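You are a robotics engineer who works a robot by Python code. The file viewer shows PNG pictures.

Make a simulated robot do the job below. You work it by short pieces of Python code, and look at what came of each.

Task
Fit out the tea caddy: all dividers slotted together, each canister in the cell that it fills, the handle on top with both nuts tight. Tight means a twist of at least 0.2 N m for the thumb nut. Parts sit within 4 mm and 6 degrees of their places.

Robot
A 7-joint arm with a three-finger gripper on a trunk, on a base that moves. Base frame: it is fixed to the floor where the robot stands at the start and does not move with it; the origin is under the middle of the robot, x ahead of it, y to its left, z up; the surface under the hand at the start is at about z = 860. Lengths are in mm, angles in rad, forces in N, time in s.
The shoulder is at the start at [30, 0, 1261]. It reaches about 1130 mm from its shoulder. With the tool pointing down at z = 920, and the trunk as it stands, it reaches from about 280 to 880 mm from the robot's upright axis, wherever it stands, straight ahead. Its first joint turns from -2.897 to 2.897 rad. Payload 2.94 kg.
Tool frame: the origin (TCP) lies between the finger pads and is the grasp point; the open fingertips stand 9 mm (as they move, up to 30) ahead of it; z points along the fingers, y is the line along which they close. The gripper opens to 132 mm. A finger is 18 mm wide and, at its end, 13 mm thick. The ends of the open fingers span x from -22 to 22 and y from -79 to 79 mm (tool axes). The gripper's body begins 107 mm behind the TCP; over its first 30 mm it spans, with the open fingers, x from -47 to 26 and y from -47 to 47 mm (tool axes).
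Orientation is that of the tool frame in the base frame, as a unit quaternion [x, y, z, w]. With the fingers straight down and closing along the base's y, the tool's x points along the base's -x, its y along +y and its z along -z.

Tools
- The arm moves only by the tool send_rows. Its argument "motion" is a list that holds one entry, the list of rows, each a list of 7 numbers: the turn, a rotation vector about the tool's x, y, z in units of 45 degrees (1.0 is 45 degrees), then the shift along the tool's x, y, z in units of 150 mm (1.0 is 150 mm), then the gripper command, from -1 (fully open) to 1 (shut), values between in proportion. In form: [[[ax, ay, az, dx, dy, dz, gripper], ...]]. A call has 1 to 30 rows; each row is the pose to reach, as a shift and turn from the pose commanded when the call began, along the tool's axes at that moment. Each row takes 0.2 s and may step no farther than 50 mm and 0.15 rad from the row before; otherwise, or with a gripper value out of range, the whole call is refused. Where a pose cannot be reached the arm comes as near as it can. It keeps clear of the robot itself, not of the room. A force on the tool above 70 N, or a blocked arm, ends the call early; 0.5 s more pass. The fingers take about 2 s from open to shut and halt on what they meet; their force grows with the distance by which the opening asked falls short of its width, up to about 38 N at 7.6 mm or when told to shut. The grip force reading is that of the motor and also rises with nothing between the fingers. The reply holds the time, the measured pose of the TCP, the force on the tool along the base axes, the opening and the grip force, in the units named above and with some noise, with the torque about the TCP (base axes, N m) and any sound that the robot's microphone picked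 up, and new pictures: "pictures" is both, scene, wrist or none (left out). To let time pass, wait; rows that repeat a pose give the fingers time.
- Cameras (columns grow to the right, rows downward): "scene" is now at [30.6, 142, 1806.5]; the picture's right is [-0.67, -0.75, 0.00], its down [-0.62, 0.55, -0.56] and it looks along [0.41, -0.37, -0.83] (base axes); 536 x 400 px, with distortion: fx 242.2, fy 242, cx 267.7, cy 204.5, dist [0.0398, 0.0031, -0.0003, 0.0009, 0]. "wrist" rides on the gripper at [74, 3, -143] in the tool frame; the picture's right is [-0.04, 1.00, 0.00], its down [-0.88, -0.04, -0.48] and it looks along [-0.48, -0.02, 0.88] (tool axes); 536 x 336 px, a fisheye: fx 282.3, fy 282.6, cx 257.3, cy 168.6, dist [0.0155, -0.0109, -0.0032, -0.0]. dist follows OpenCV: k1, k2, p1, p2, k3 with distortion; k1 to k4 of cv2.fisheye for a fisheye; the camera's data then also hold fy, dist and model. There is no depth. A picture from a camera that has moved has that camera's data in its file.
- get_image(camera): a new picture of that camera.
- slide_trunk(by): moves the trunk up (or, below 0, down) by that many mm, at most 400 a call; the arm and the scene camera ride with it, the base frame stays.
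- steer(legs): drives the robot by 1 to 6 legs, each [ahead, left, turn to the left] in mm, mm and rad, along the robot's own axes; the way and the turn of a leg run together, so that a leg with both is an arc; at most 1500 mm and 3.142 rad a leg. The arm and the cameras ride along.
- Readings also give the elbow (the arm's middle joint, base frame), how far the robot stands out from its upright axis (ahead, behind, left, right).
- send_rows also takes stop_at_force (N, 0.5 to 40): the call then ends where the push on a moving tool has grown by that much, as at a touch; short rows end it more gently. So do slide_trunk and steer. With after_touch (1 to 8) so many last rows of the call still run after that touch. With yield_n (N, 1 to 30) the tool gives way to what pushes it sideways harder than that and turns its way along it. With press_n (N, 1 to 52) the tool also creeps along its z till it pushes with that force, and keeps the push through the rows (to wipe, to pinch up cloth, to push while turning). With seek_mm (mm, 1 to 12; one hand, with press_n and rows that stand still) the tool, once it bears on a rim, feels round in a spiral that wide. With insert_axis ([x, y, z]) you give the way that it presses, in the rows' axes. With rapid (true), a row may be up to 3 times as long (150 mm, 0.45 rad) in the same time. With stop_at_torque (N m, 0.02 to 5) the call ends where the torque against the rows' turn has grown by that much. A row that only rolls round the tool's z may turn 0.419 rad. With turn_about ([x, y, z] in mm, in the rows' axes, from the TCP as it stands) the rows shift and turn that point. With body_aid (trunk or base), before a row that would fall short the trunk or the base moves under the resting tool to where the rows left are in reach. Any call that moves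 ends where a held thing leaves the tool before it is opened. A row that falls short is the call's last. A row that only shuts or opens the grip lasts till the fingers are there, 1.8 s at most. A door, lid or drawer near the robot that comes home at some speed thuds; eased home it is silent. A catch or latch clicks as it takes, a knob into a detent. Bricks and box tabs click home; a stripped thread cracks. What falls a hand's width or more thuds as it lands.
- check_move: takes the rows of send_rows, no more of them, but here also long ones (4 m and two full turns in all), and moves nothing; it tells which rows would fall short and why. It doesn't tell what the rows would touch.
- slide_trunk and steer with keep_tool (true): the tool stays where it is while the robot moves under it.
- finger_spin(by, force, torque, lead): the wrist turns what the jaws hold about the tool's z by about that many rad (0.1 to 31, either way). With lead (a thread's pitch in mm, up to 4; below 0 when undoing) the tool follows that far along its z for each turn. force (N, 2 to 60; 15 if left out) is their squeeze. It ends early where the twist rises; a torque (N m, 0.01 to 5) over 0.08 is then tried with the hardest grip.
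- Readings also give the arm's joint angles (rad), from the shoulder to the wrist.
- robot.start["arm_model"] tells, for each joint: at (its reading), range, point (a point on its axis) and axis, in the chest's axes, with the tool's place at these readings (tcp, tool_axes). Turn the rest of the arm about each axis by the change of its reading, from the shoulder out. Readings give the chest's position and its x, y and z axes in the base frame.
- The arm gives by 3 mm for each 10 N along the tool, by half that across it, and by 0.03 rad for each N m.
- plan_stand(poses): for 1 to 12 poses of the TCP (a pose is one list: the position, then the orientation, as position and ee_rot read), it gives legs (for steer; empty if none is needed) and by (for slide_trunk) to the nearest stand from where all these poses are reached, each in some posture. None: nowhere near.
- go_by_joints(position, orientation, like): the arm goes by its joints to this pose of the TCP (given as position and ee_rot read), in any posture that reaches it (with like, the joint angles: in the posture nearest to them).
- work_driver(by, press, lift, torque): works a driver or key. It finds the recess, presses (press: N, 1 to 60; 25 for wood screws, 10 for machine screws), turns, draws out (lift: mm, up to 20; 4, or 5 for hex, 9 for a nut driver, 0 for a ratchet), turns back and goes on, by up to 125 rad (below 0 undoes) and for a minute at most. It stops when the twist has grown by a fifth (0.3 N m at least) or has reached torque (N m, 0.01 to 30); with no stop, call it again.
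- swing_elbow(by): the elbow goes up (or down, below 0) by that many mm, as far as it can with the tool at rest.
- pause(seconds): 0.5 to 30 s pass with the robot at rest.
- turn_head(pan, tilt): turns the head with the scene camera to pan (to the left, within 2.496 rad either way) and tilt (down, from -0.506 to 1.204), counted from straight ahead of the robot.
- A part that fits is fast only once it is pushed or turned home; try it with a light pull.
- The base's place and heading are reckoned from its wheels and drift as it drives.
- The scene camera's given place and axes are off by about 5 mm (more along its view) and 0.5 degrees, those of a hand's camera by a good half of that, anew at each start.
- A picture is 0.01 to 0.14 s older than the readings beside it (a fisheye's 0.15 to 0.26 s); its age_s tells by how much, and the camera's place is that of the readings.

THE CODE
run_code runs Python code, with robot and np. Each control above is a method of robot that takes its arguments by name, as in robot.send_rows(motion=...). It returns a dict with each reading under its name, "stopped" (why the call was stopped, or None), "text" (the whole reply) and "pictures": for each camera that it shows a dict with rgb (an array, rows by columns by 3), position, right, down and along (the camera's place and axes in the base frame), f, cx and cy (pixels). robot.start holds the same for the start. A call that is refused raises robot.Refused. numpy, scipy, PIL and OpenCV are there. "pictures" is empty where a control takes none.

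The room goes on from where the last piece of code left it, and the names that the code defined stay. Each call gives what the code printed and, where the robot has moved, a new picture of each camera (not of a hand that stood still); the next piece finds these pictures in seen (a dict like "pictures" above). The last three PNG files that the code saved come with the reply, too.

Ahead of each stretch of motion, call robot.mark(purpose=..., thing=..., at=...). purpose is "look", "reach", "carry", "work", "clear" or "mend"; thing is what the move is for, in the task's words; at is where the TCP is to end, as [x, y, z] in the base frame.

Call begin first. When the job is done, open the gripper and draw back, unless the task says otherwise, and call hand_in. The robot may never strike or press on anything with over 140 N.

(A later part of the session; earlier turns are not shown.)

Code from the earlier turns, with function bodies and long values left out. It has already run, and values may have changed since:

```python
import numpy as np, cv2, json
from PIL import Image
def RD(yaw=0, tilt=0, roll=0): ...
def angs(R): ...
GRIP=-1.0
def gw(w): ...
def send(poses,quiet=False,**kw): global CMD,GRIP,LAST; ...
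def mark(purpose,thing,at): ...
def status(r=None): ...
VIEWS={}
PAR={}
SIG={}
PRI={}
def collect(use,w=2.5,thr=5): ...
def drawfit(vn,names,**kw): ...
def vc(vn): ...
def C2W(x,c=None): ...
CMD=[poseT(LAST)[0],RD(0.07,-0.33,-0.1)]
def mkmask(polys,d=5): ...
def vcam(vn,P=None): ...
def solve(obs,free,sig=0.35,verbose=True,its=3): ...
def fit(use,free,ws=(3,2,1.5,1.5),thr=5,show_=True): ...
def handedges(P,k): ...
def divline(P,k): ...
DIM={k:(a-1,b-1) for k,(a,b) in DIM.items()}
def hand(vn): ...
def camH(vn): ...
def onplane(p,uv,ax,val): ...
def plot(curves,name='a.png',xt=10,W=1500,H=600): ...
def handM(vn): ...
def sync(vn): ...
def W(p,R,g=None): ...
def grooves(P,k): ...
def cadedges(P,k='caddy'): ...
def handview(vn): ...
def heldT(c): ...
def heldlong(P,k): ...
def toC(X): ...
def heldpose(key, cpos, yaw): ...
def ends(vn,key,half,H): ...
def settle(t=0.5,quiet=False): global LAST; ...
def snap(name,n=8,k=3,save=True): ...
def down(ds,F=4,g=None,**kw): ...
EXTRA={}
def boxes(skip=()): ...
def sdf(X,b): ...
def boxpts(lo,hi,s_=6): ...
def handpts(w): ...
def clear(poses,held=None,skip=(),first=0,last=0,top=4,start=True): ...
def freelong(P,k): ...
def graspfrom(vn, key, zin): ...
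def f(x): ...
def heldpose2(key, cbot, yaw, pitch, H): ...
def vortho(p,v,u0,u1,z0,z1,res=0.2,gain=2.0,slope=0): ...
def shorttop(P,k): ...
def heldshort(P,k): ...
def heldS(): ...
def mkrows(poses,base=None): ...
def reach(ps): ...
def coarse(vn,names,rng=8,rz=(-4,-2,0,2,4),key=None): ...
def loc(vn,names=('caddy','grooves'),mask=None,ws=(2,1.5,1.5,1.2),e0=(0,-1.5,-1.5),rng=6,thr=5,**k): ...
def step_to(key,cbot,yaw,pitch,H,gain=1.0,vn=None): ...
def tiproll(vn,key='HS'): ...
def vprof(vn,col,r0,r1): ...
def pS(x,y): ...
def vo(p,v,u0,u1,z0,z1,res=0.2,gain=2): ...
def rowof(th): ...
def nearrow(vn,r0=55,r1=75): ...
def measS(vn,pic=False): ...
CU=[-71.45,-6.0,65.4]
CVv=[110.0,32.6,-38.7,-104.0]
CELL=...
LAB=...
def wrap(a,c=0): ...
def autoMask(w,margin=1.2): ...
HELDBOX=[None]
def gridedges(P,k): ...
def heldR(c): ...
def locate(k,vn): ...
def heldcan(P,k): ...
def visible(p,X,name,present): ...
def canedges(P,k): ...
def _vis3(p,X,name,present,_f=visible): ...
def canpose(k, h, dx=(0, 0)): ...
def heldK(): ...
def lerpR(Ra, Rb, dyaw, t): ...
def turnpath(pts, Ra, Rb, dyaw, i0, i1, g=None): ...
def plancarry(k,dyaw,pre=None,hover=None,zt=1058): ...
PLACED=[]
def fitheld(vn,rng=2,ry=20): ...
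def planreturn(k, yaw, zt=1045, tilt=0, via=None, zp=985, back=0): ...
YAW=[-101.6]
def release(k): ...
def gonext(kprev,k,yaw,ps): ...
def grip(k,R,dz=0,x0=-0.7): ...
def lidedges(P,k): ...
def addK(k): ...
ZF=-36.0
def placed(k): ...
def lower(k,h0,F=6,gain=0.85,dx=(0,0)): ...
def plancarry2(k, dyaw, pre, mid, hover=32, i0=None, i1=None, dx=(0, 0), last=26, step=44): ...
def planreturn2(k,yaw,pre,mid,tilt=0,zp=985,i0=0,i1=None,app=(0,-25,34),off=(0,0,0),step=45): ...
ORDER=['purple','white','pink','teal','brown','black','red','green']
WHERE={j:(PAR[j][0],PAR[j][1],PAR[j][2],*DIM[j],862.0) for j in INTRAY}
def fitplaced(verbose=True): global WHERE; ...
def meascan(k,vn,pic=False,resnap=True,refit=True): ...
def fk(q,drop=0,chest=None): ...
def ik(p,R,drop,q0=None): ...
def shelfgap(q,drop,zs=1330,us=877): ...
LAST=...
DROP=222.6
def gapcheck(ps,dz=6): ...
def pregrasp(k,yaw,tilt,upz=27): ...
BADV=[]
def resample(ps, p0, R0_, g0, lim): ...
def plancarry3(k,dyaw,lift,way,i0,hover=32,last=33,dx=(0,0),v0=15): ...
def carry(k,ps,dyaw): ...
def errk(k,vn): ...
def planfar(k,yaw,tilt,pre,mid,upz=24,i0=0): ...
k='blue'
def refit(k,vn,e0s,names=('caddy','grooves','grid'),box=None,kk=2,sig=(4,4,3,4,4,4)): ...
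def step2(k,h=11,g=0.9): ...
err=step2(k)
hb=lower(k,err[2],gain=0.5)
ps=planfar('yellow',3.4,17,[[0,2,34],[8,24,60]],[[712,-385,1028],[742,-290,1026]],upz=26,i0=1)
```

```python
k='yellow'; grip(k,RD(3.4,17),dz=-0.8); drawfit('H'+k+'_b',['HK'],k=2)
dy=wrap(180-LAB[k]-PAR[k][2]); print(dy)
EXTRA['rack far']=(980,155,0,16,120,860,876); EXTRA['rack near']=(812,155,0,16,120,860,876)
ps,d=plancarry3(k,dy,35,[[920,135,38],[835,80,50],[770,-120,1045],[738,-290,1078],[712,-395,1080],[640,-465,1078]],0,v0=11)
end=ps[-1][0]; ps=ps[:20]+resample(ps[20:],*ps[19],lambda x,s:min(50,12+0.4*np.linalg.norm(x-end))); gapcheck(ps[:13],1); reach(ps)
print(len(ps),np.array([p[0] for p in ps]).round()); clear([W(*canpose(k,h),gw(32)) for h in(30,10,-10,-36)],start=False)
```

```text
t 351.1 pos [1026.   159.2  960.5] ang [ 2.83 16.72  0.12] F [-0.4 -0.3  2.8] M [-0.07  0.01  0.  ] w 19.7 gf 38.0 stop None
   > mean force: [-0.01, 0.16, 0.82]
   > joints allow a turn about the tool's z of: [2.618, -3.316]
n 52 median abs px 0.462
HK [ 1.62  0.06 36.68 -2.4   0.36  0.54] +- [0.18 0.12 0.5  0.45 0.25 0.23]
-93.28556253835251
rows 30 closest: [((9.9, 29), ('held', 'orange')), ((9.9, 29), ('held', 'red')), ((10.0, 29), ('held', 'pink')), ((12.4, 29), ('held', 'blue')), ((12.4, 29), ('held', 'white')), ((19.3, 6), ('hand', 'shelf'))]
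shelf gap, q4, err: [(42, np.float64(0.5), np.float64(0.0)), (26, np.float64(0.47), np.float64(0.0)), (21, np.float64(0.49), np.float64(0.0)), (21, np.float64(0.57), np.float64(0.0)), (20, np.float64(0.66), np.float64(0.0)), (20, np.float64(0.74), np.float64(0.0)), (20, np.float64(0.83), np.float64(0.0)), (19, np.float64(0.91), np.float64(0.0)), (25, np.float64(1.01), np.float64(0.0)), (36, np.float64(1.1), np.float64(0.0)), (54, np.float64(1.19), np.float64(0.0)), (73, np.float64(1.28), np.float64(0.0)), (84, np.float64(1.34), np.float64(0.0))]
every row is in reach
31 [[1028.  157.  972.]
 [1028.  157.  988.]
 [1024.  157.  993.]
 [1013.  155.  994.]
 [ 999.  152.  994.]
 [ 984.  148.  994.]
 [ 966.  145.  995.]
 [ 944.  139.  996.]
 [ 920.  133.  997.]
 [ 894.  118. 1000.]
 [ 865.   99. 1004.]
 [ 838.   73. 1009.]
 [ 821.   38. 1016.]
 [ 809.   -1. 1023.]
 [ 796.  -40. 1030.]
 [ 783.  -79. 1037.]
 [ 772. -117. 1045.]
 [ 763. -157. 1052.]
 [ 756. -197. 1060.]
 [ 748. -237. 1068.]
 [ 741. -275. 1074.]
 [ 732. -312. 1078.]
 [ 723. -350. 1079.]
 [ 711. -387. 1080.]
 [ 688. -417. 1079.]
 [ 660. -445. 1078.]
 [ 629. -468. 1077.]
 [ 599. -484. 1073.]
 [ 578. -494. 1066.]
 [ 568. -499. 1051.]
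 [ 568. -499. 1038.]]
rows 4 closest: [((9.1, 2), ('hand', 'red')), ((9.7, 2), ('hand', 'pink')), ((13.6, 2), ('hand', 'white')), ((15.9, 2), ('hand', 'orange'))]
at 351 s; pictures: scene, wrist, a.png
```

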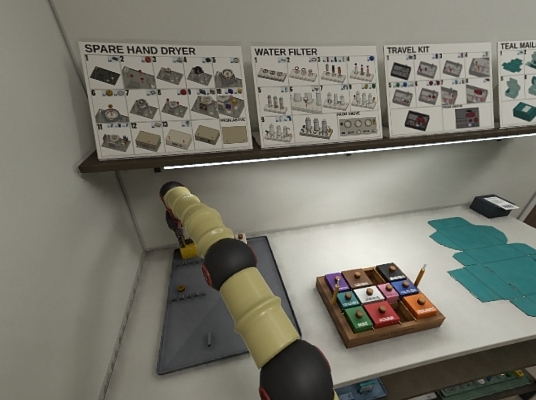

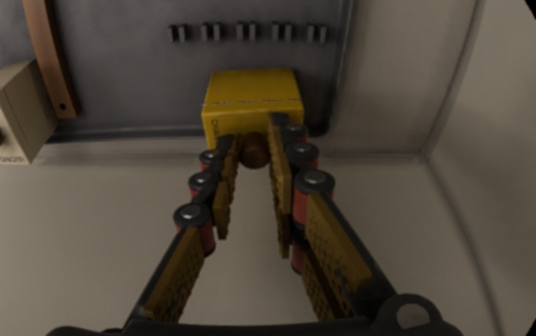

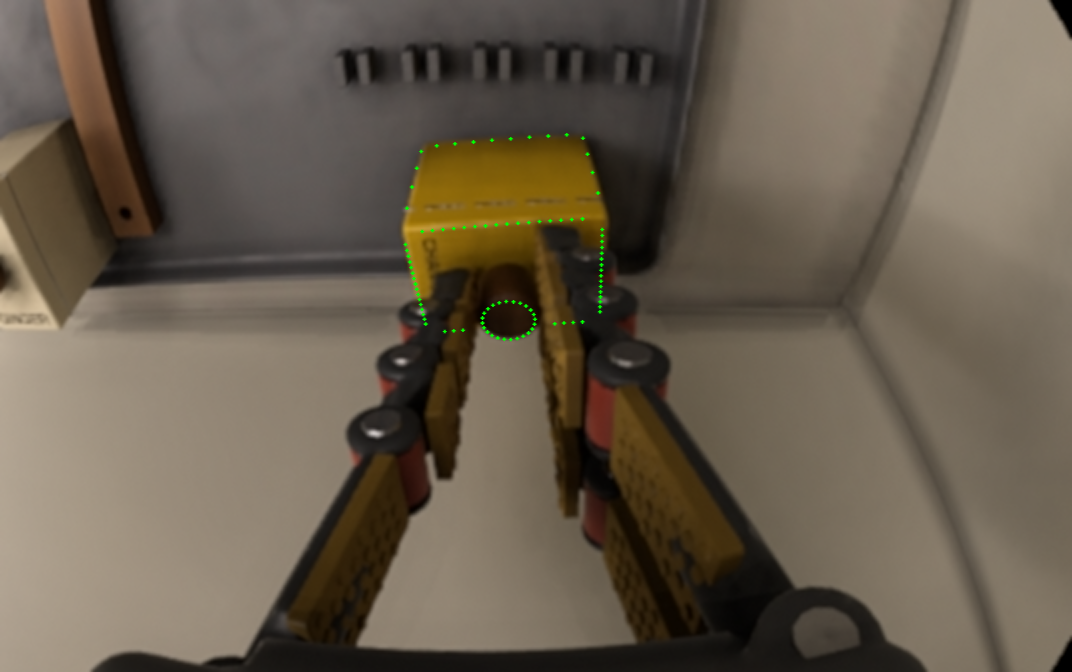

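```python
hk1=PAR['HK'].copy(); ORDER.append(k); mark('carry',k+' canister',canpose(k,ZF)[0]); r=send(ps[:3]); snap('ye_l',save=False); PRI['HK'][:]=PAR['HK']; SIG['HK'][:]=[1,.3,.5,2,.4,1.5]; fitheld('ye_l'); drawfit('Hye_l',['HK'],k=4,box=(170,50,340,190))
```

```text
t 352.8 pos [1021.1  157.7  994.9] ang [ 2.83 16.72  0.12] F [-0.1 -0.2 -0.2] M [-0.    0.05 -0.02] w 19.7 gf 37.5 stop None
   > joints allow a turn about the tool's z of: [2.618, -3.316]
n 54 median abs px 0.417
HK [ 1.71  0.12 36.76 -2.17  0.28  1.05] +- [0.15 0.11 0.37 0.44 0.22 0.22]
at 353 s; pictures: scene, wrist, a.png
```

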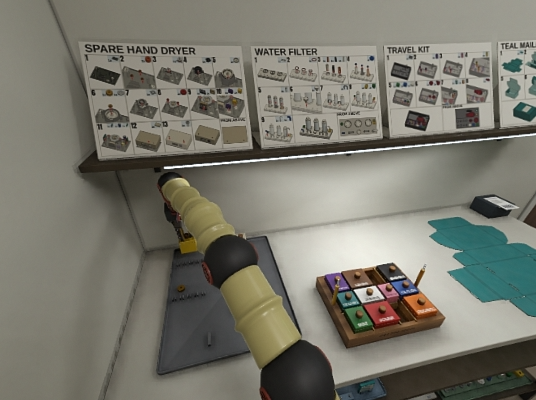

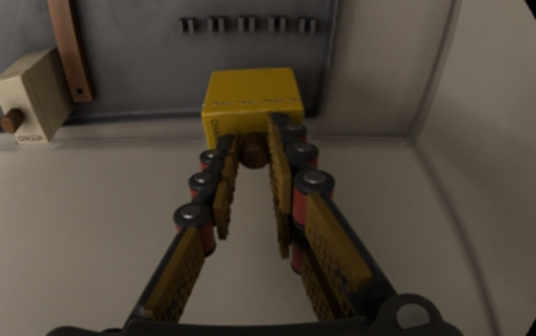

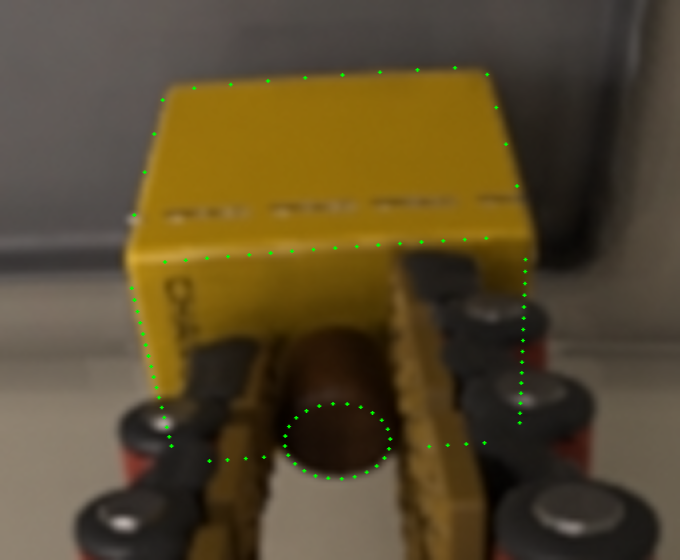

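```python
r=send(ps[3:])
if not r['stopped']:
    YAW[0]+=dy; settle(quiet=True); vn=k+'_c'; snap(vn,save=False); VIEWS[vn]['mask']=autoMask(VIEWS[vn]['w']); PRI['HK'][:]=PAR['HK']; SIG['HK'][:]=[1,.3,.5,2,.4,.8]; fitheld(vn)
    drawfit('H'+vn,['HK'],k=4,box=(170,50,340,190)); Image.open('a.png').save('w.png')
    err=refit(k,vn,[(1,0,-1),(1,-2.5,-1),(1,-5,-1),(-2,-2.5,-1),(3,-2.5,-1)])
```

```text
t 359.4 pos [ 565.5 -497.9 1037.6] ang [-92.09  17.33   0.4 ] F [ 0.2  0.8 -1.2] M [ 0.01 -0.02  0.02] w 19.3 gf 38.4 stop None
   > joints allow a turn about the tool's z of: [1.745, -4.189]
n 42 median abs px 0.176
HK [ 1.68 -0.06 36.65  1.66  0.47 -0.93] +- [0.15 0.1  0.38 0.41 0.29 0.18]
(1, 0, -1) 28 [ 0.32  2.15  0.53  0.22 -0.69  0.69] [-1.36  4.26 34.04 -3.91  1.25  0.01]
(1, -2.5, -1) 27 [ 0.34 -2.61  0.49 -0.22 -0.82  0.25] [-1.36 -0.58 34.05 -3.94  1.27  0.02]
(1, -5, -1) 27 [ 0.32 -2.81  0.53  0.33 -0.83  0.55] [-1.35 -0.66 34.02 -3.92  1.24  0.02]
(-2, -2.5, -1) 27 [ 0.12 -2.63  0.39 -0.22 -1.55  0.45] [-1.41 -0.6  33.94 -3.93  1.27  0.06]
(3, -2.5, -1) 28 [ 0.44  1.97  0.64  0.76 -0.22  0.82] [-1.31  4.2  34.08 -3.91  1.22 -0.02]
hand [ 566.02 -495.87 1038.2 ] [-92.06  17.32   0.44] cmd-hand [ 1.75 -2.85 -0.56] [-0.22  0.08 -0.19]
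at 360 s; pictures: scene, wrist, w.png, a.png
```

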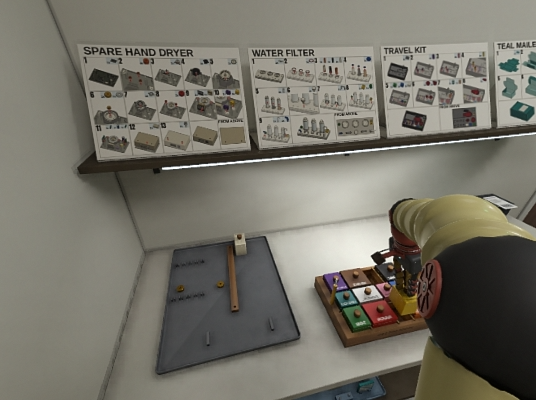

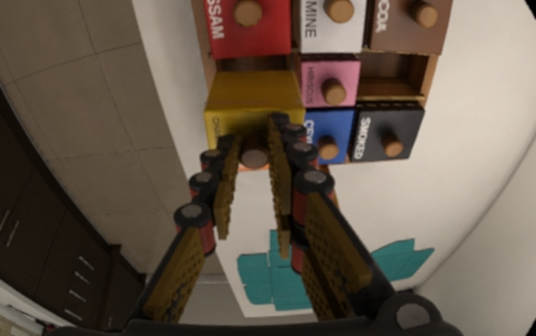

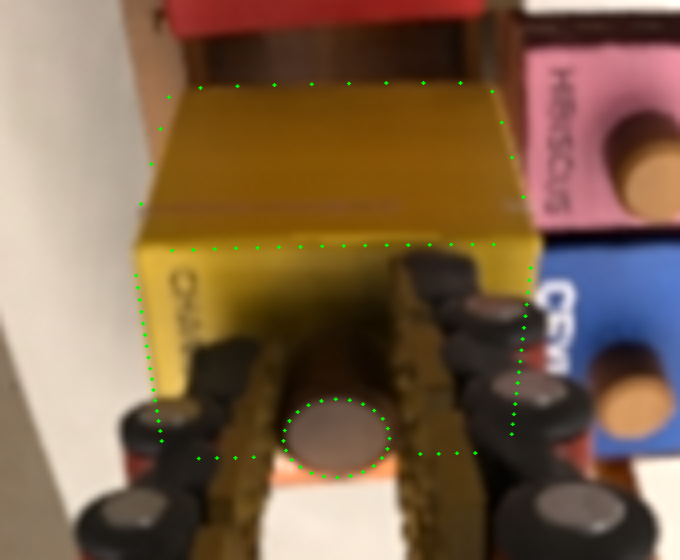

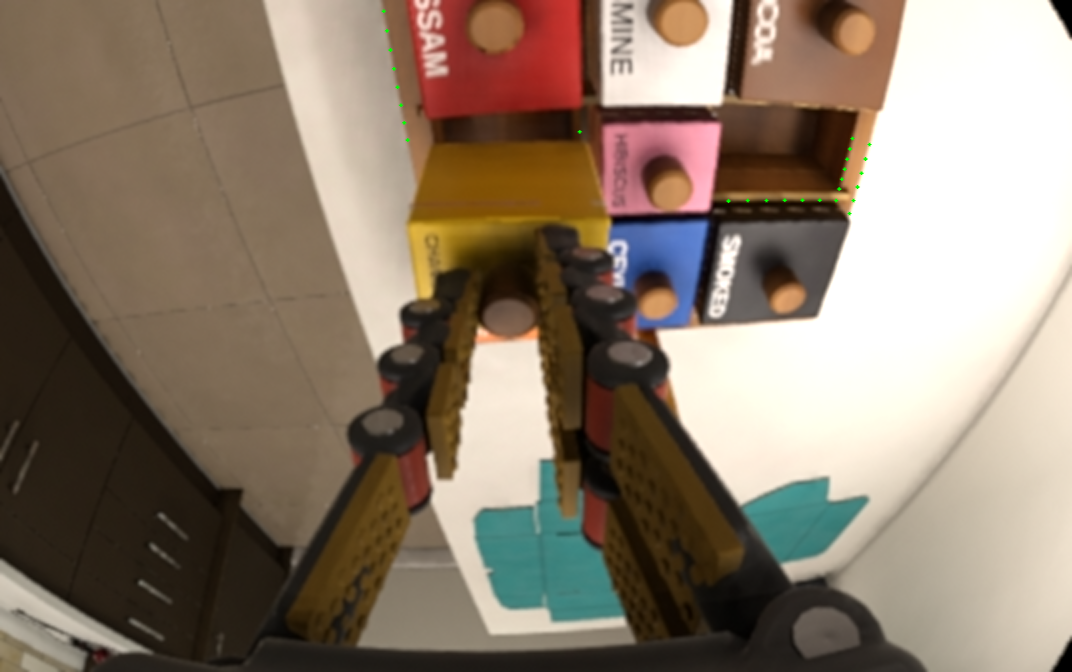

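```python
def fitplaced(verbose=True):
    global WHERE
    keep=dict(WHERE); out={}
    try:
        for i,j in enumerate(ORDER):
            if j not in PLACED: continue
            WHERE=keep; addK(j); PAR['K'+j][3]=PRI['K'+j][3]=933.2; SIG['K'+j][3]=0.7
            for it,w in enumerate((2.4,1.6,1.2)):
                obs=[]
                for n,m in enumerate(ORDER[i+1:],i+1):
                  for vn in(m+'_c',m+'_d'):
                    if vn not in VIEWS or vn in BADV or vn in('white_d','purple_d'): continue
                    WHERE={q:keep[q] for q in ORDER[:n]}
                    r_,c_=CELL[m]; c=C2W([CU[r_],CVv[c_],0])[0]; a,b=DIM[m]; z=940 if vn.endswith('c') else 920; HELDBOX[0]=(c[0],c[1],wrap(180-LAB[m]),a,b,z,z+63)
                    obs+=collect({vn:['K'+j]},w,3)
                if obs: solve(obs,['K'+j],verbose=False)
            n_=sum(len(o[2]) for o in obs); out[j]=n_
            if verbose: print(j,n_,'off centre',(PAR['K'+j]-PRI['K'+j]).round(2))
    finally:
        WHERE=keep; HELDBOX[0]=None
    return out
BADV=['yellow_c']; NK2=fitplaced()
KN=['caddy','grooves','grid']+['K'+j for j in NK2 if NK2[j]>25]
err=refit(k,'yellow_c',[(1,2,0),(1,0,0),(1,-2.5,0),(1,-5,0)],names=KN,box=(180,0,460,180),kk=4,sig=(4,4,3,2.5,2.5,2.5))
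```

```text
purple 147 off centre [-0.73  0.59 -0.61 -0.86]
white 249 off centre [ 0.69  0.16 -0.43 -0.02]
pink 81 off centre [ 0.97 -0.38 -0.19 -0.6 ]
teal 103 off centre [-0.74 -0.44  0.01 -0.87]
brown 94 off centre [ 0.45  1.43 -0.35 -0.79]
black 83 off centre [-0.03 -0.24  0.96 -1.32]
red 43 off centre [ 0.83 -0.36 -0.21 -0.02]
green 0 off centre [0. 0. 0. 0.]
orange 78 off centre [ 0.66 -2.38 -0.38  0.72]
blue 0 off centre [0. 0. 0. 0.]
(1, 2, 0) 84 [ 0.23  2.    0.24  1.07 -1.54 -0.9 ] [-1.47  4.3  33.64 -4.01  1.2   0.06]
(1, 0, 0) 153 [ 0.23 -2.66  0.28  0.35 -1.03  0.6 ] [-1.39 -0.52 33.77 -3.92  1.24  0.03]
(1, -2.5, 0) 153 [ 0.22 -2.7   0.28  0.47 -1.06  0.6 ] [-1.39 -0.53 33.76 -3.92  1.23  0.03]
(1, -5, 0) 153 [ 0.22 -2.73  0.28  0.58 -1.1   0.57] [-1.39 -0.53 33.75 -3.92  1.23  0.03]
hand [ 565.96 -500.66 1037.93] [-92.07  17.31   0.46] cmd-hand [ 1.81  1.94 -0.28] [-0.23  0.1  -0.18]
at 360 s; pictures: a.png
```

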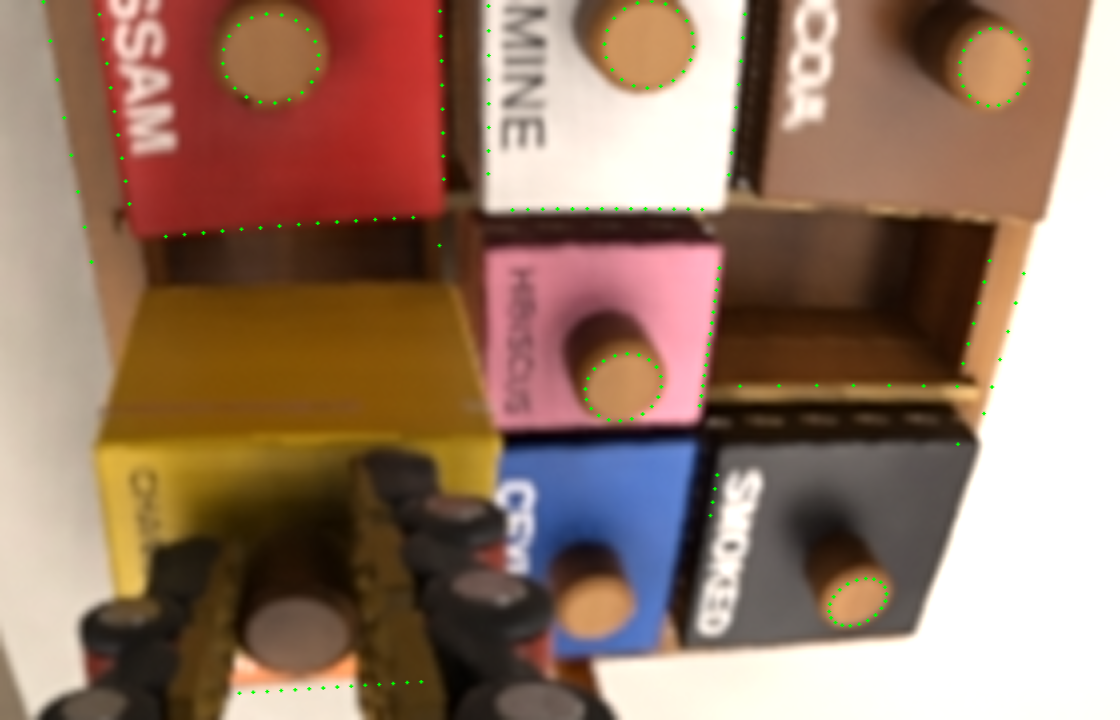

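```python
hv='Hyellow_c'; base=PAR['HK'].copy(); res=[]
for dy_,dt in[(0,0),(0.5,-1),(0.5,-2),(0.8,-1.5),(0.5,1)]:
    PAR['HK'][:]=base+[0,dy_,0,0,dt,0]; PRI['HK'][:]=PAR['HK']; SIG['HK'][:]=[1,.6,.5,2,1.5,1.0]
    for w in(2.5,1.8,1.4,1.2): solve(collect({hv:['HK']},w,2.5),['HK'],verbose=False)
    n=sum(len(o[2]) for o in collect({hv:['HK']},0.9,2.5)); res.append((n,PAR['HK'].copy())); print(n,PAR['HK'].round(2))
PAR['HK'][:]=max(res,key=lambda t:t[0])[1]; drawfit(hv,['HK'],k=6,box=(190,55,320,180),gain=1.6); print(errk(k,'yellow_c').round(2))
```

```text
43 [ 1.8  -0.03 36.36  1.73  0.43 -1.1 ]
43 [ 1.9   0.23 36.06  1.27 -1.01 -1.24]
45 [ 1.88  0.26 36.11  1.17 -1.13 -1.26]
47 [ 1.89  0.36 36.04  1.23 -1.13 -1.26]
43 [ 1.81 -0.01 36.32  1.72  0.55 -1.1 ]
[ 0.62 -0.55 34.33 -3.03  1.54  1.55]
at 360 s; pictures: a.png
```

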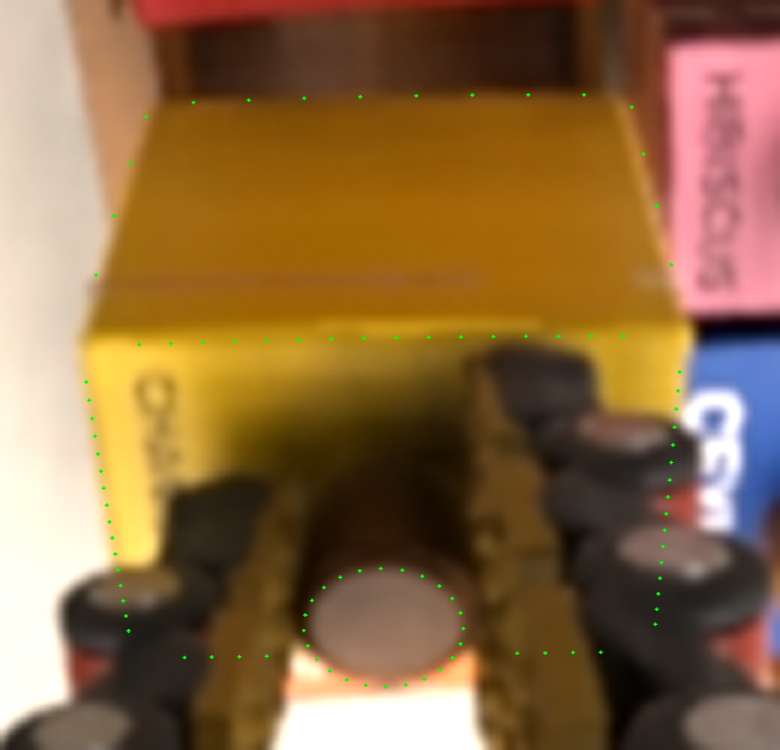

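```python
def step2(k,h=11,g=0.9,names=None):
    tp,tR,_=W(*canpose(k,h)); tp[:2]=CMD[0][:2]+g*(tp[:2]-CMD[0][:2])
    send([(np.r_[tp[:2],CMD[0][2]-5],tR,GRIP),(np.r_[tp[:2],tp[2]+5],tR,GRIP),(tp,tR,GRIP)]); settle(quiet=True)
    vn=k+'_d'; snap(vn,save=False); VIEWS[vn]['mask']=autoMask(VIEWS[vn]['w']); e=PAR['e_'+k+'_c'][:3]
    PRI['HK'][:]=PAR['HK']; SIG['HK'][:]=[.5,.3,.3,1,.5,.5]; fitheld(vn,rng=0); drawfit('H'+vn,['HK'],k=5,box=(180,45,330,190),gain=1.6); Image.open('a.png').save('w.png')
    return refit(k,vn,[tuple((e+d).round(1).tolist()) for d in([0,0,0],[0,2,0],[0,-2,0])],names=names or KN,kk=2,sig=(4,4,3,2.5,2.5,2.5))
err=step2(k)
```

```text
t 360.8 pos [ 568.  -500.  1015.6] ang [-88.77  15.89  -1.32] F [ 0.4  0.3 -1.5] M [0.02 0.02 0.01] w 19.3 gf 38.0 stop None
   > joints allow a turn about the tool's z of: [1.92, -4.014]
n 31 median abs px 0.202
HK [ 2.15  0.06 36.02  1.5  -0.9  -1.15] +- [0.13 0.11 0.27 0.4  0.32 0.24]
(0.2, -2.7, 0.3) 171 [-0.19 -2.75 -0.16  0.87  0.18  1.2 ] [ 0.03 -0.04 11.65 -0.47  0.08 -0.33]
(0.2, -0.7, 0.3) 171 [-0.19 -2.73 -0.17  0.82  0.19  1.19] [ 0.03 -0.04 11.65 -0.47  0.08 -0.33]
(0.2, -4.7, 0.3) 171 [-0.25 -2.73 -0.2   0.73 -0.21  0.6 ] [-0.02 -0.05 11.63 -0.51  0.08 -0.31]
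hand [ 568.1  -502.88 1015.54] [-88.71  15.91  -1.24] cmd-hand [ 0.92  2.26 -0.95] [-0.05  0.   -0.05]
at 361 s; pictures: scene, wrist, w.png, a.png
```

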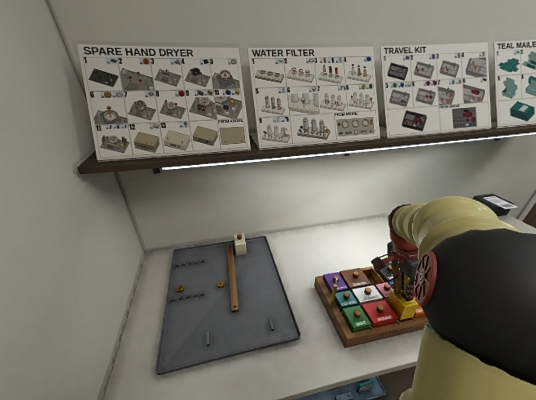

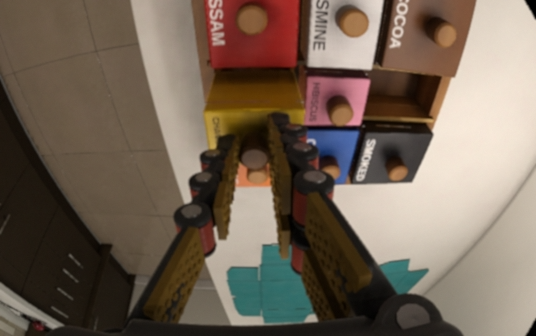

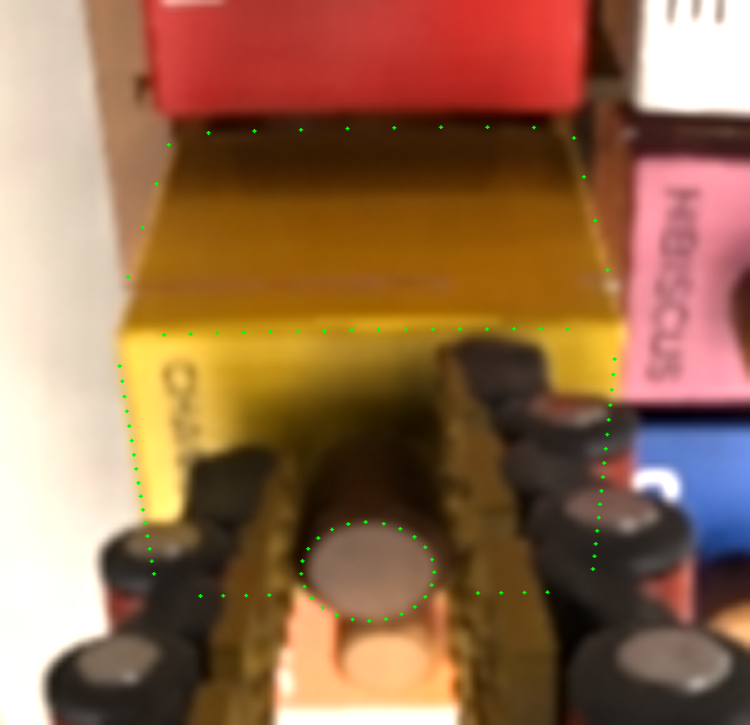

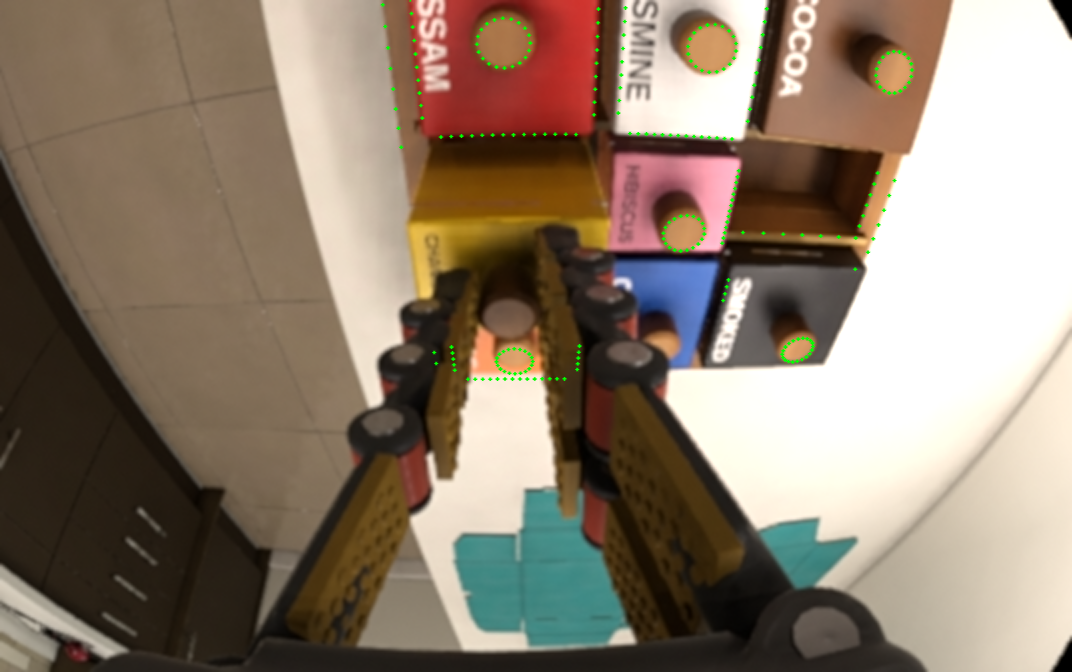

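```python
hb=lower(k,err[2],gain=0.5,F=5)
if hb<-32:
    placed(k); YAW[0]=angs(CMD[1])[0]; ps=planfar('cream',-2,7,[[0,2,34],[8,12,58]],[[712,-385,1028],[748,-295,1022]],upz=25,i0=0); reach(ps); print(np.array([p[0] for p in ps]).round())
```

```text
t 364.3 pos [ 567.3 -500.9  967.8] ang [-88.53  15.83  -0.7 ] F [ 0.  -0.5  0. ] M [0.02 0.   0.  ] w 19.3 gf 38.0 stop stopped in row 8: the force on the tool changed by as much as was asked; the commanded pose now lies on the row's line, as far along as the tool got
   > joints allow a turn about the tool's z of: [1.92, -4.014]
   > stopped in row 8: the force on the tool changed by as much as was asked; the commanded pose now lies on the row's line, as far along as the tool got
bottom now about -36.4 over rim (floor -36.0)
rows 20 closest: [((13.9, 19), ('hand', 'cream knob')), ((16.4, 15), ('hand', 'shelf')), ((17.5, 1), ('hand', 'yellow knob')), ((25.5, 1), ('hand', 'pink knob')), ((28.6, 19), ('hand', 'cream'))]
shelf gap, q4, err: [(58, np.float64(1.35), np.float64(0.0)), (46, np.float64(1.3), np.float64(0.0)), (28, np.float64(1.21), np.float64(0.0)), (18, np.float64(1.1), np.float64(0.0)), (16, np.float64(0.98), np.float64(0.0)), (13, np.float64(0.88), np.float64(0.0)), (12, np.float64(0.78), np.float64(0.0)), (14, np.float64(0.69), np.float64(0.0)), (17, np.float64(0.6), np.float64(0.0))]
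every row is in reach
[[ 568. -499.  991.]
 [ 582. -485. 1023.]
 [ 614. -459. 1026.]
 [ 649. -433. 1027.]
 [ 683. -407. 1028.]
 [ 713. -376. 1027.]
 [ 731. -338. 1025.]
 [ 747. -298. 1022.]
 [ 764. -258. 1017.]
 [ 782. -218. 1012.]
 [ 799. -179. 1007.]
 [ 817. -140. 1002.]
 [ 835. -100.  997.]
 [ 864.  -77.  993.]
 [ 901.  -67.  989.]
 [ 933.  -63.  987.]
 [ 960.  -61.  985.]
 [ 982.  -61.  985.]
 [1000.  -62.  985.]
 [1015.  -62.  984.]]
at 364 s; pictures: scene, wrist
```

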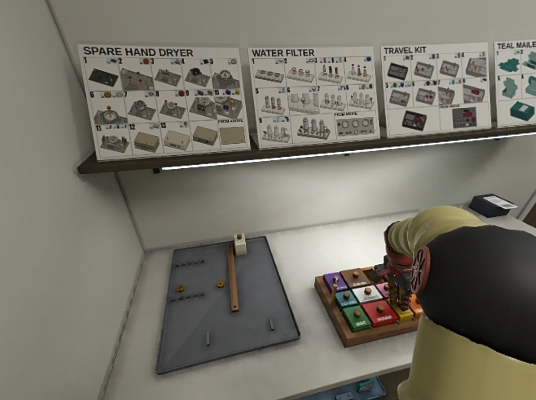

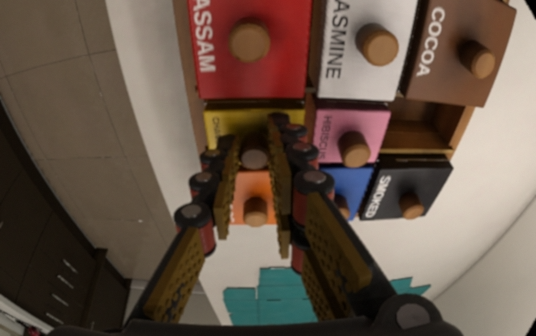

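```python
gonext('yellow','cream',-2,ps); status(); print(shelfgap(LAST['joint angles'],DROP))
```

```text
t 370.1 pos [1015.2  -59.7  982.2] ang [-1.92  6.83 -0.07] F [-0.1  0.6 -0.2] M [0.   0.   0.01] w 38.0 gf 0.1 stop None
   > joints allow a turn about the tool's z of: [2.793, -3.142]
n 52 median abs px 0.182
e_cream_a [ 4.21 -0.03 -3.23  1.32  6.49 -1.39] +- [0.55 0.84 0.48 3.4  2.9  3.42]
cream [1019.83  -62.26   -1.96] moved in fit [-0.01  0.03  0.19]
hand [1018.34  -59.71  978.79] [-2.01  6.46 -0.01] cmd-hand [-3.43 -2.48  5.53] [-0.01 -0.54  0.01]
q [0.115, 0.841, 0.159, 0.714, -0.014, 1.302, 0.141] elbow [ 563. -103. 1274.] trunk [-103.0, 437.0] base [123.1, -181.7, 0.006]
(np.float64(9.643367174570052), array([ 975.91081739,  -62.86011429, 1252.97961453]))
at 371 s; pictures: scene, wrist, a.png
```

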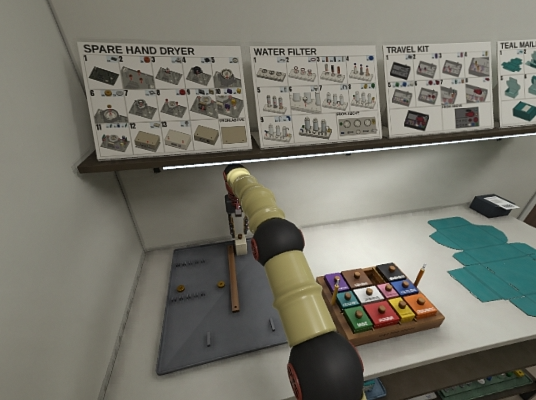

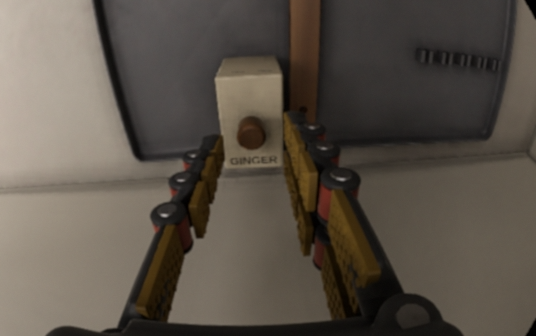

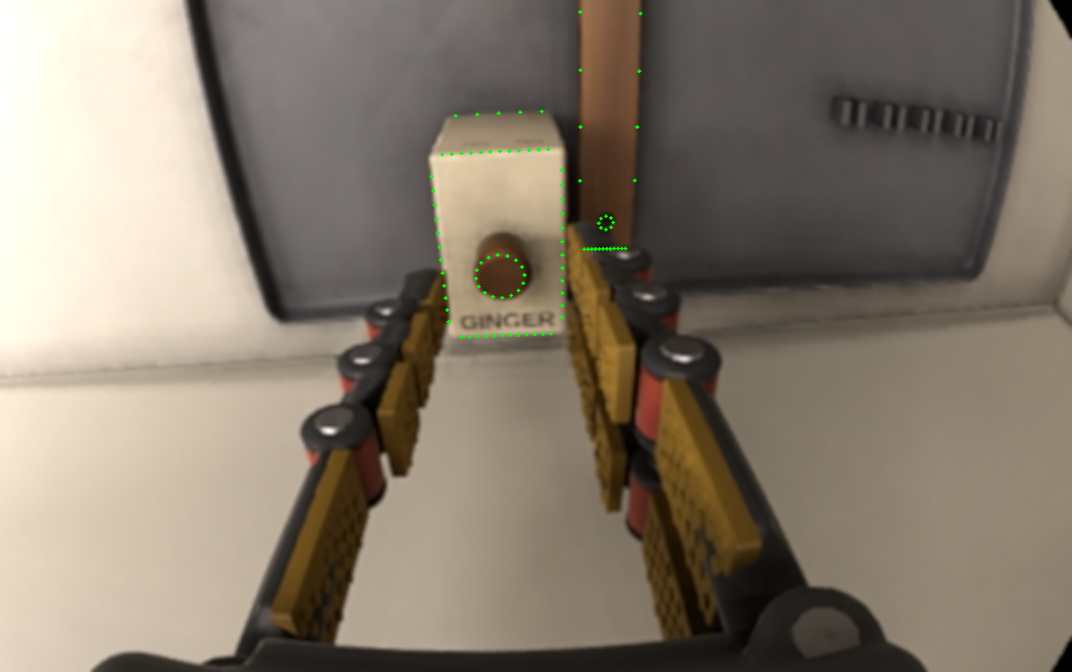

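```python
k='cream'; grip(k,RD(-2,7),dz=-0.5); drawfit('H'+k+'_b',['HK'],k=2)
dy=wrap(180-LAB[k]-PAR[k][2]); print(dy)
ps,d=plancarry3(k,dy,27,[[930,-72,29],[850,-95,32],[775,-190,1025],[740,-290,1072],[722,-400,1076]],0,v0=12)
print(len(ps)); gapcheck(ps[:18],4); reach(ps)
print(np.array([np.r_[p[0],angs(p[1])[0]] for p in ps]).round()); clear([W(*canpose(k,h),gw(32)) for h in(30,10,-10,-36)],start=False)
```

```text
t 373.6 pos [1013.7  -63.   962. ] ang [-1.92  7.18 -0.14] F [-0.4  0.3 -1.1] M [-0.04 -0.02  0.02] w 19.2 gf 38.2 stop None
   > mean force: [0.19, -0.22, -0.04]
   > joints allow a turn about the tool's z of: [2.793, -3.142]
n 50 median abs px 0.196
HK [ 1.37  0.26 33.02  0.27  0.3  -0.65] +- [0.11 0.13 0.37 0.3  0.3  0.15]
-178.04213067636692
rows 33 closest: [((9.9, 32), ('held', 'black')), ((9.9, 32), ('held', 'brown')), ((10.0, 32), ('held', 'pink')), ((12.4, 32), ('held', 'blue')), ((12.4, 32), ('held', 'white')), ((12.9, 8), ('hand', 'shelf'))]
33
shelf gap, q4, err: [(26, np.float64(0.66), np.float64(0.0)), (17, np.float64(0.64), np.float64(0.0)), (13, np.float64(0.66), np.float64(0.0)), (11, np.float64(0.72), np.float64(0.0)), (11, np.float64(0.8), np.float64(0.0)), (11, np.float64(0.87), np.float64(0.0)), (14, np.float64(0.95), np.float64(0.0)), (17, np.float64(1.03), np.float64(0.0)), (17, np.float64(1.11), np.float64(0.0)), (22, np.float64(1.17), np.float64(0.0)), (30, np.float64(1.23), np.float64(0.0)), (36, np.float64(1.26), np.float64(0.0)), (40, np.float64(1.29), np.float64(0.0)), (44, np.float64(1.32), np.float64(0.0)), (50, np.float64(1.34), np.float64(0.0)), (56, np.float64(1.36), np.float64(0.0)), (60, np.float64(1.37), np.float64(0.0)), (61, np.float64(1.36), np.float64(0.0))]
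every row is in reach
[[1013.  -65.  972.   -2.]
 [1013.  -65.  984.   -2.]
 [1009.  -65.  988.   -2.]
 [ 996.  -66.  989.   -2.]
 [ 981.  -67.  989.   -2.]
 [ 964.  -69.  989.   -2.]
 [ 944.  -71.  990.   -2.]
 [ 921.  -75.  991.   -6.]
 [ 898.  -81.  991.  -13.]
 [ 876.  -88.  992.  -20.]
 [ 855.  -96.  994.  -28.]
 [ 839. -109.  998.  -35.]
 [ 825. -127. 1004.  -43.]
 [ 811. -144. 1010.  -50.]
 [ 798. -161. 1015.  -58.]
 [ 784. -179. 1021.  -65.]
 [ 773. -197. 1029.  -73.]
 [ 766. -217. 1038.  -80.]
 [ 759. -236. 1047.  -88.]
 [ 752. -256. 1056.  -95.]
 [ 745. -276. 1065. -102.]
 [ 739. -297. 1072. -110.]
 [ 735. -319. 1073. -117.]
 [ 732. -342. 1074. -125.]
 [ 728. -364. 1075. -132.]
 [ 724. -387. 1075. -140.]
 [ 721. -409. 1075. -147.]
 [ 717. -432. 1074. -155.]
 [ 714. -455. 1072. -162.]
 [ 711. -477. 1070. -170.]
 [ 708. -499. 1068. -177.]
 [ 707. -508. 1050. -180.]
 [ 707. -508. 1035. -180.]]
rows 4 closest: [((1.7, 2), ('hand', 'black')), ((1.8, 2), ('hand', 'brown')), ((19.7, 2), ('hand', 'black knob')), ((21.3, 2), ('hand', 'P2'))]
at 374 s; pictures: scene, wrist, a.png
```

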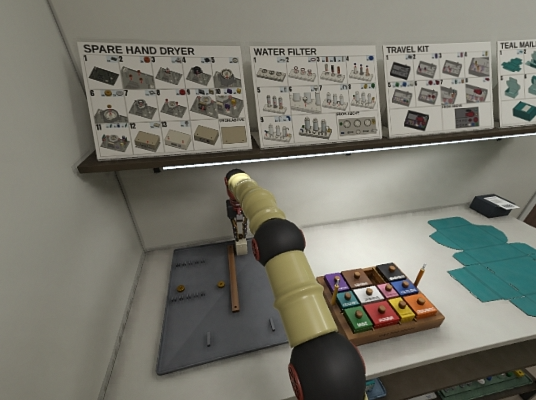

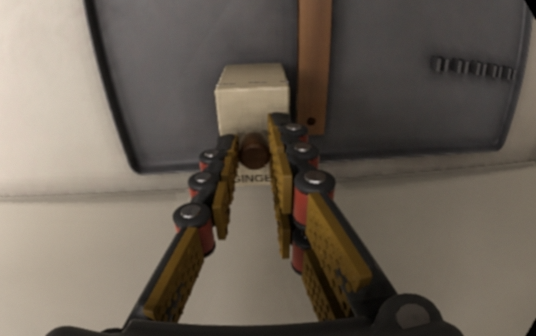

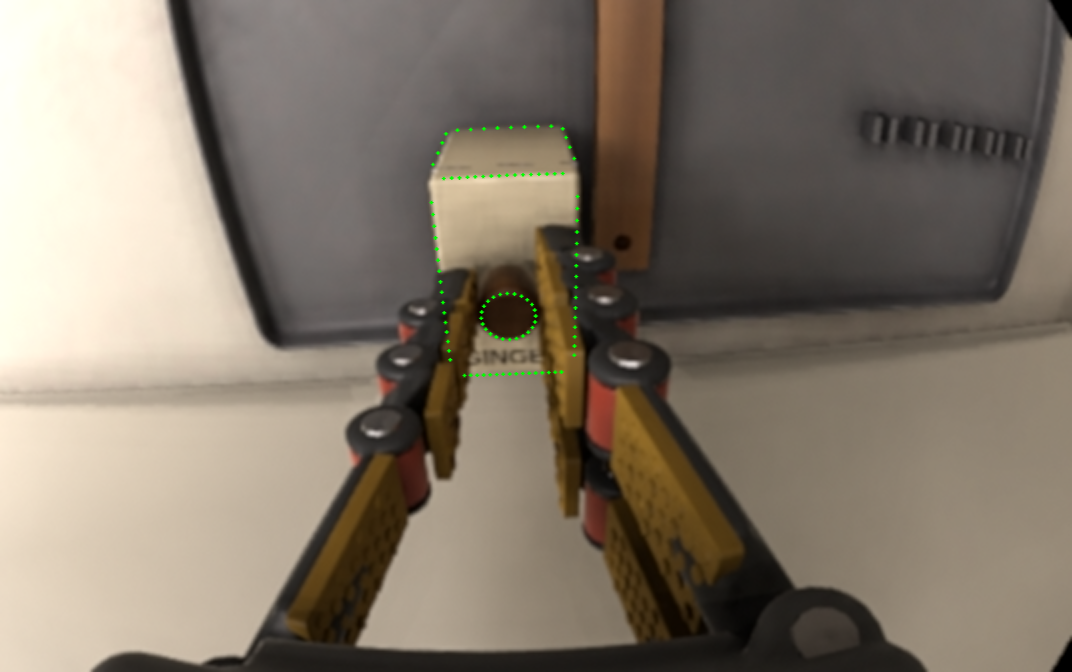

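```python
hk1=PAR['HK'].copy(); ORDER.append(k); BADV=[]; NK2=fitplaced(False); KN=['caddy','grooves','grid']+['K'+j for j in NK2 if NK2[j]>25]; print(NK2)
mark('carry',k+' canister',canpose(k,ZF)[0]); r=send(ps[:3])
if not r['stopped'] and r['gripper_width']>17: r=send(ps[3:])
if not r['stopped']:
    YAW[0]+=dy; settle(quiet=True); vn=k+'_c'; snap(vn,save=False); VIEWS[vn]['mask']=autoMask(VIEWS[vn]['w']); PRI['HK'][:]=PAR['HK']; SIG['HK'][:]=[1,.4,.5,2,.8,.8]; fitheld(vn); print(hk1.round(2))
    drawfit('H'+vn,['HK'],k=5,box=(180,45,330,200)); Image.open('a.png').save('w.png')
    err=refit(k,vn,[(1,0,-1),(1,-2.5,-1),(1,-5,-1),(-2,-2.5,-1),(3,-2.5,-1)],names=KN,sig=(4,4,3,3,3,3))
```

```text
{'purple': 147, 'white': 332, 'pink': 282, 'teal': 103, 'brown': 143, 'black': 102, 'red': 111, 'green': 0, 'orange': 86, 'blue': 32, 'yellow': 0}
t 374.7 pos [1008.3  -62.6  987.9] ang [-1.92  7.17 -0.03] F [ 0.1  0.6 -1.4] M [0.03 0.06 0.02] w 19.2 gf 37.6 stop None
   > joints allow a turn about the tool's z of: [2.793, -3.142]
t 381.8 pos [ 706.1 -507.1 1034.8] ang [-179.39    6.54    0.33] F [ 0.2  0.9 -1.2] M [-0.01 -0.02 -0.02] w 19.2 gf 37.7 stop None
   > joints allow a turn about the tool's z of: [0.349, -5.585]
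n 48 median abs px 0.231
HK [ 1.57  0.59 32.7   0.61  0.19 -0.46] +- [0.11 0.13 0.32 0.31 0.31 0.15]
[ 1.37  0.26 33.02  0.27  0.3  -0.65]
(1, 0, -1) 189 [ 2.73 -3.25 -0.03 -1.36  4.5  -2.21] [ 1.62 -0.89 33.83 -0.13  0.25  0.21]
(1, -2.5, -1) 189 [ 2.7  -3.32 -0.02 -1.18  4.38 -2.25] [ 1.61 -0.9  33.83 -0.13  0.24  0.2 ]
(1, -5, -1) 188 [ 2.72 -3.36 -0.03 -1.04  4.46 -2.3 ] [ 1.61 -0.92 33.83 -0.14  0.25  0.19]
(-2, -2.5, -1) 156 [-0.41 -2.69  0.46 -2.68  0.64 -0.75] [-0.67 -0.74 33.97 -0.05  0.03  0.29]
(3, -2.5, -1) 189 [ 2.75 -3.26 -0.05 -1.33  4.57 -2.19] [ 1.62 -0.89 33.82 -0.13  0.26  0.21]
hand [ 708.22 -510.42 1035.16] [-179.53    6.8     0.4 ] cmd-hand [-1.4   2.77 -0.  ] [ 0.1  -0.45 -0.19]
at 382 s; pictures: scene, wrist, w.png, a.png
```

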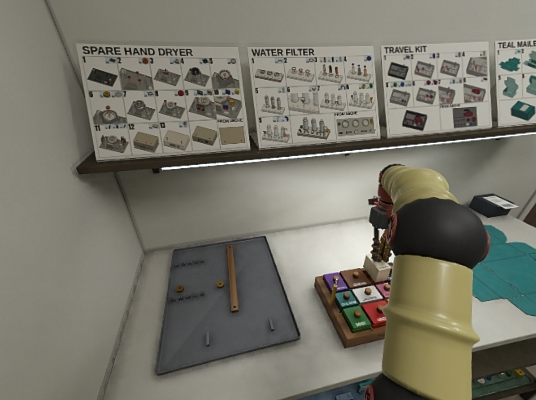

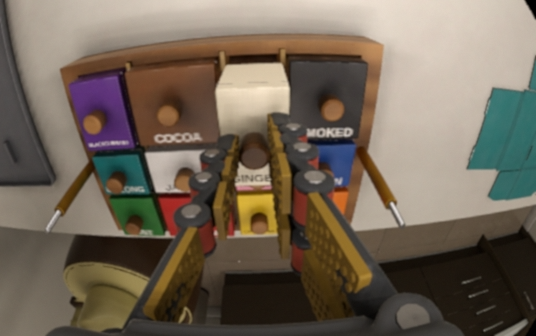

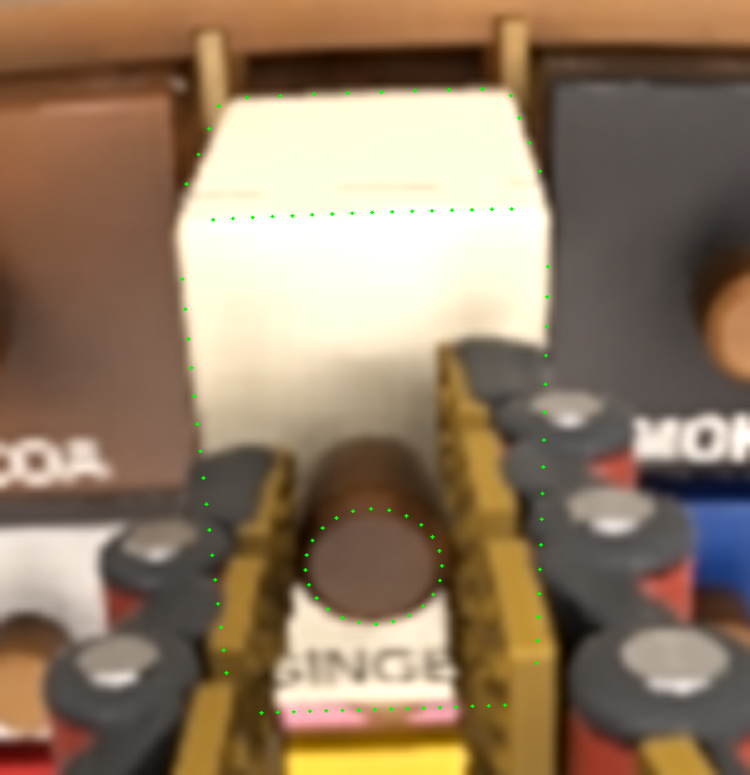

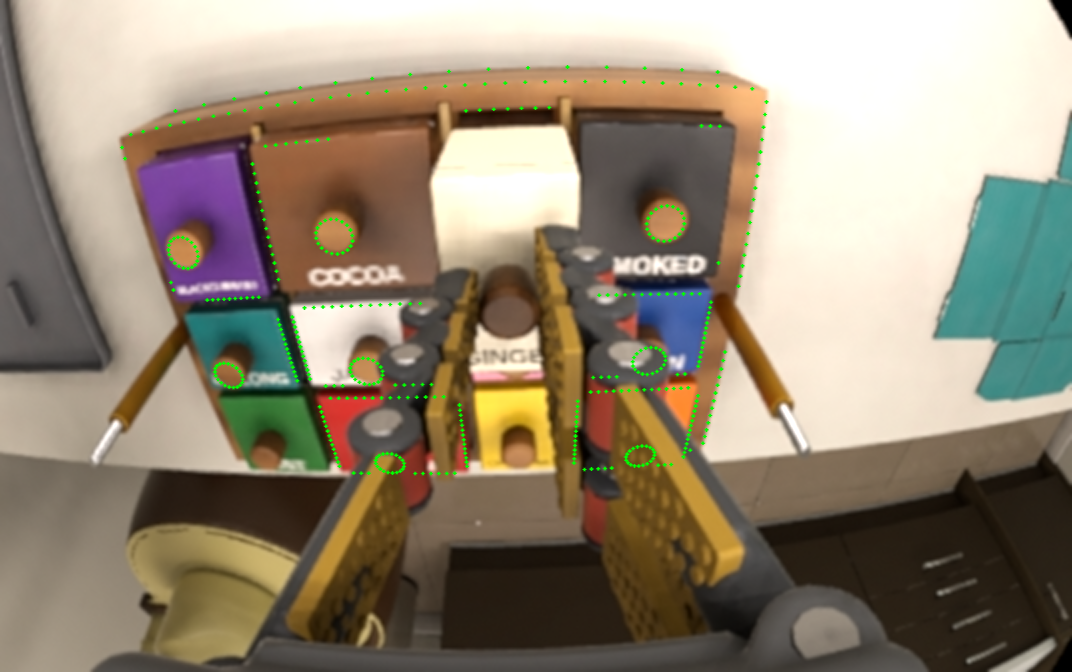

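```python
e1=err.copy(); keep_e=PAR['e_cream_c'].copy()
e2=refit(k,'cream_c',[(2.5,-3,0),(1,-3,0)],sig=(4,4,3,3,3,3),box=(180,20,340,120),kk=6)
if np.abs(e2-e1)[:2].max()<0.8:
    PAR['e_cream_c'][:]=(PAR['e_cream_c']+keep_e)/2; sync('cream_c'); hb=lower(k,(e1[2]+e2[2])/2)
    if hb<-32: placed(k); YAW[0]=-179.6
```

```text
(2.5, -3, 0) 73 [ 2.63 -3.75 -0.39 -0.31  4.14 -2.57] [ 1.6  -1.11 33.44 -0.15  0.23  0.15]
(1, -3, 0) 73 [ 2.6  -3.75 -0.38 -0.31  4.03 -2.57] [ 1.59 -1.12 33.44 -0.15  0.22  0.15]
hand [ 708.17 -510.74 1034.77] [-179.54    6.77    0.34] cmd-hand [-1.35  3.1   0.38] [ 0.04 -0.43 -0.17]
hand [ 708.2  -510.58 1034.97] [-179.54    6.79    0.37] cmd-hand [-1.37  2.94  0.19] [ 0.07 -0.44 -0.18]
t 385.9 pos [ 705.3 -505.4  970.4] ang [-179.39    6.42    0.32] F [-0.8 -0.7 -0.2] M [ 0.03 -0.03  0.04] w 19.2 gf 37.0 stop stopped in row 10: the force on the tool changed by as much as was asked; the commanded pose now lies on the row's line, as far along as the tool got
   > joints allow a turn about the tool's z of: [0.349, -5.585]
   > stopped in row 10: the force on the tool changed by as much as was asked; the commanded pose now lies on the row's line, as far along as the tool got
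bottom now about -30.8 over rim (floor -36.0)
at 386 s; pictures: scene, wrist, a.png
```

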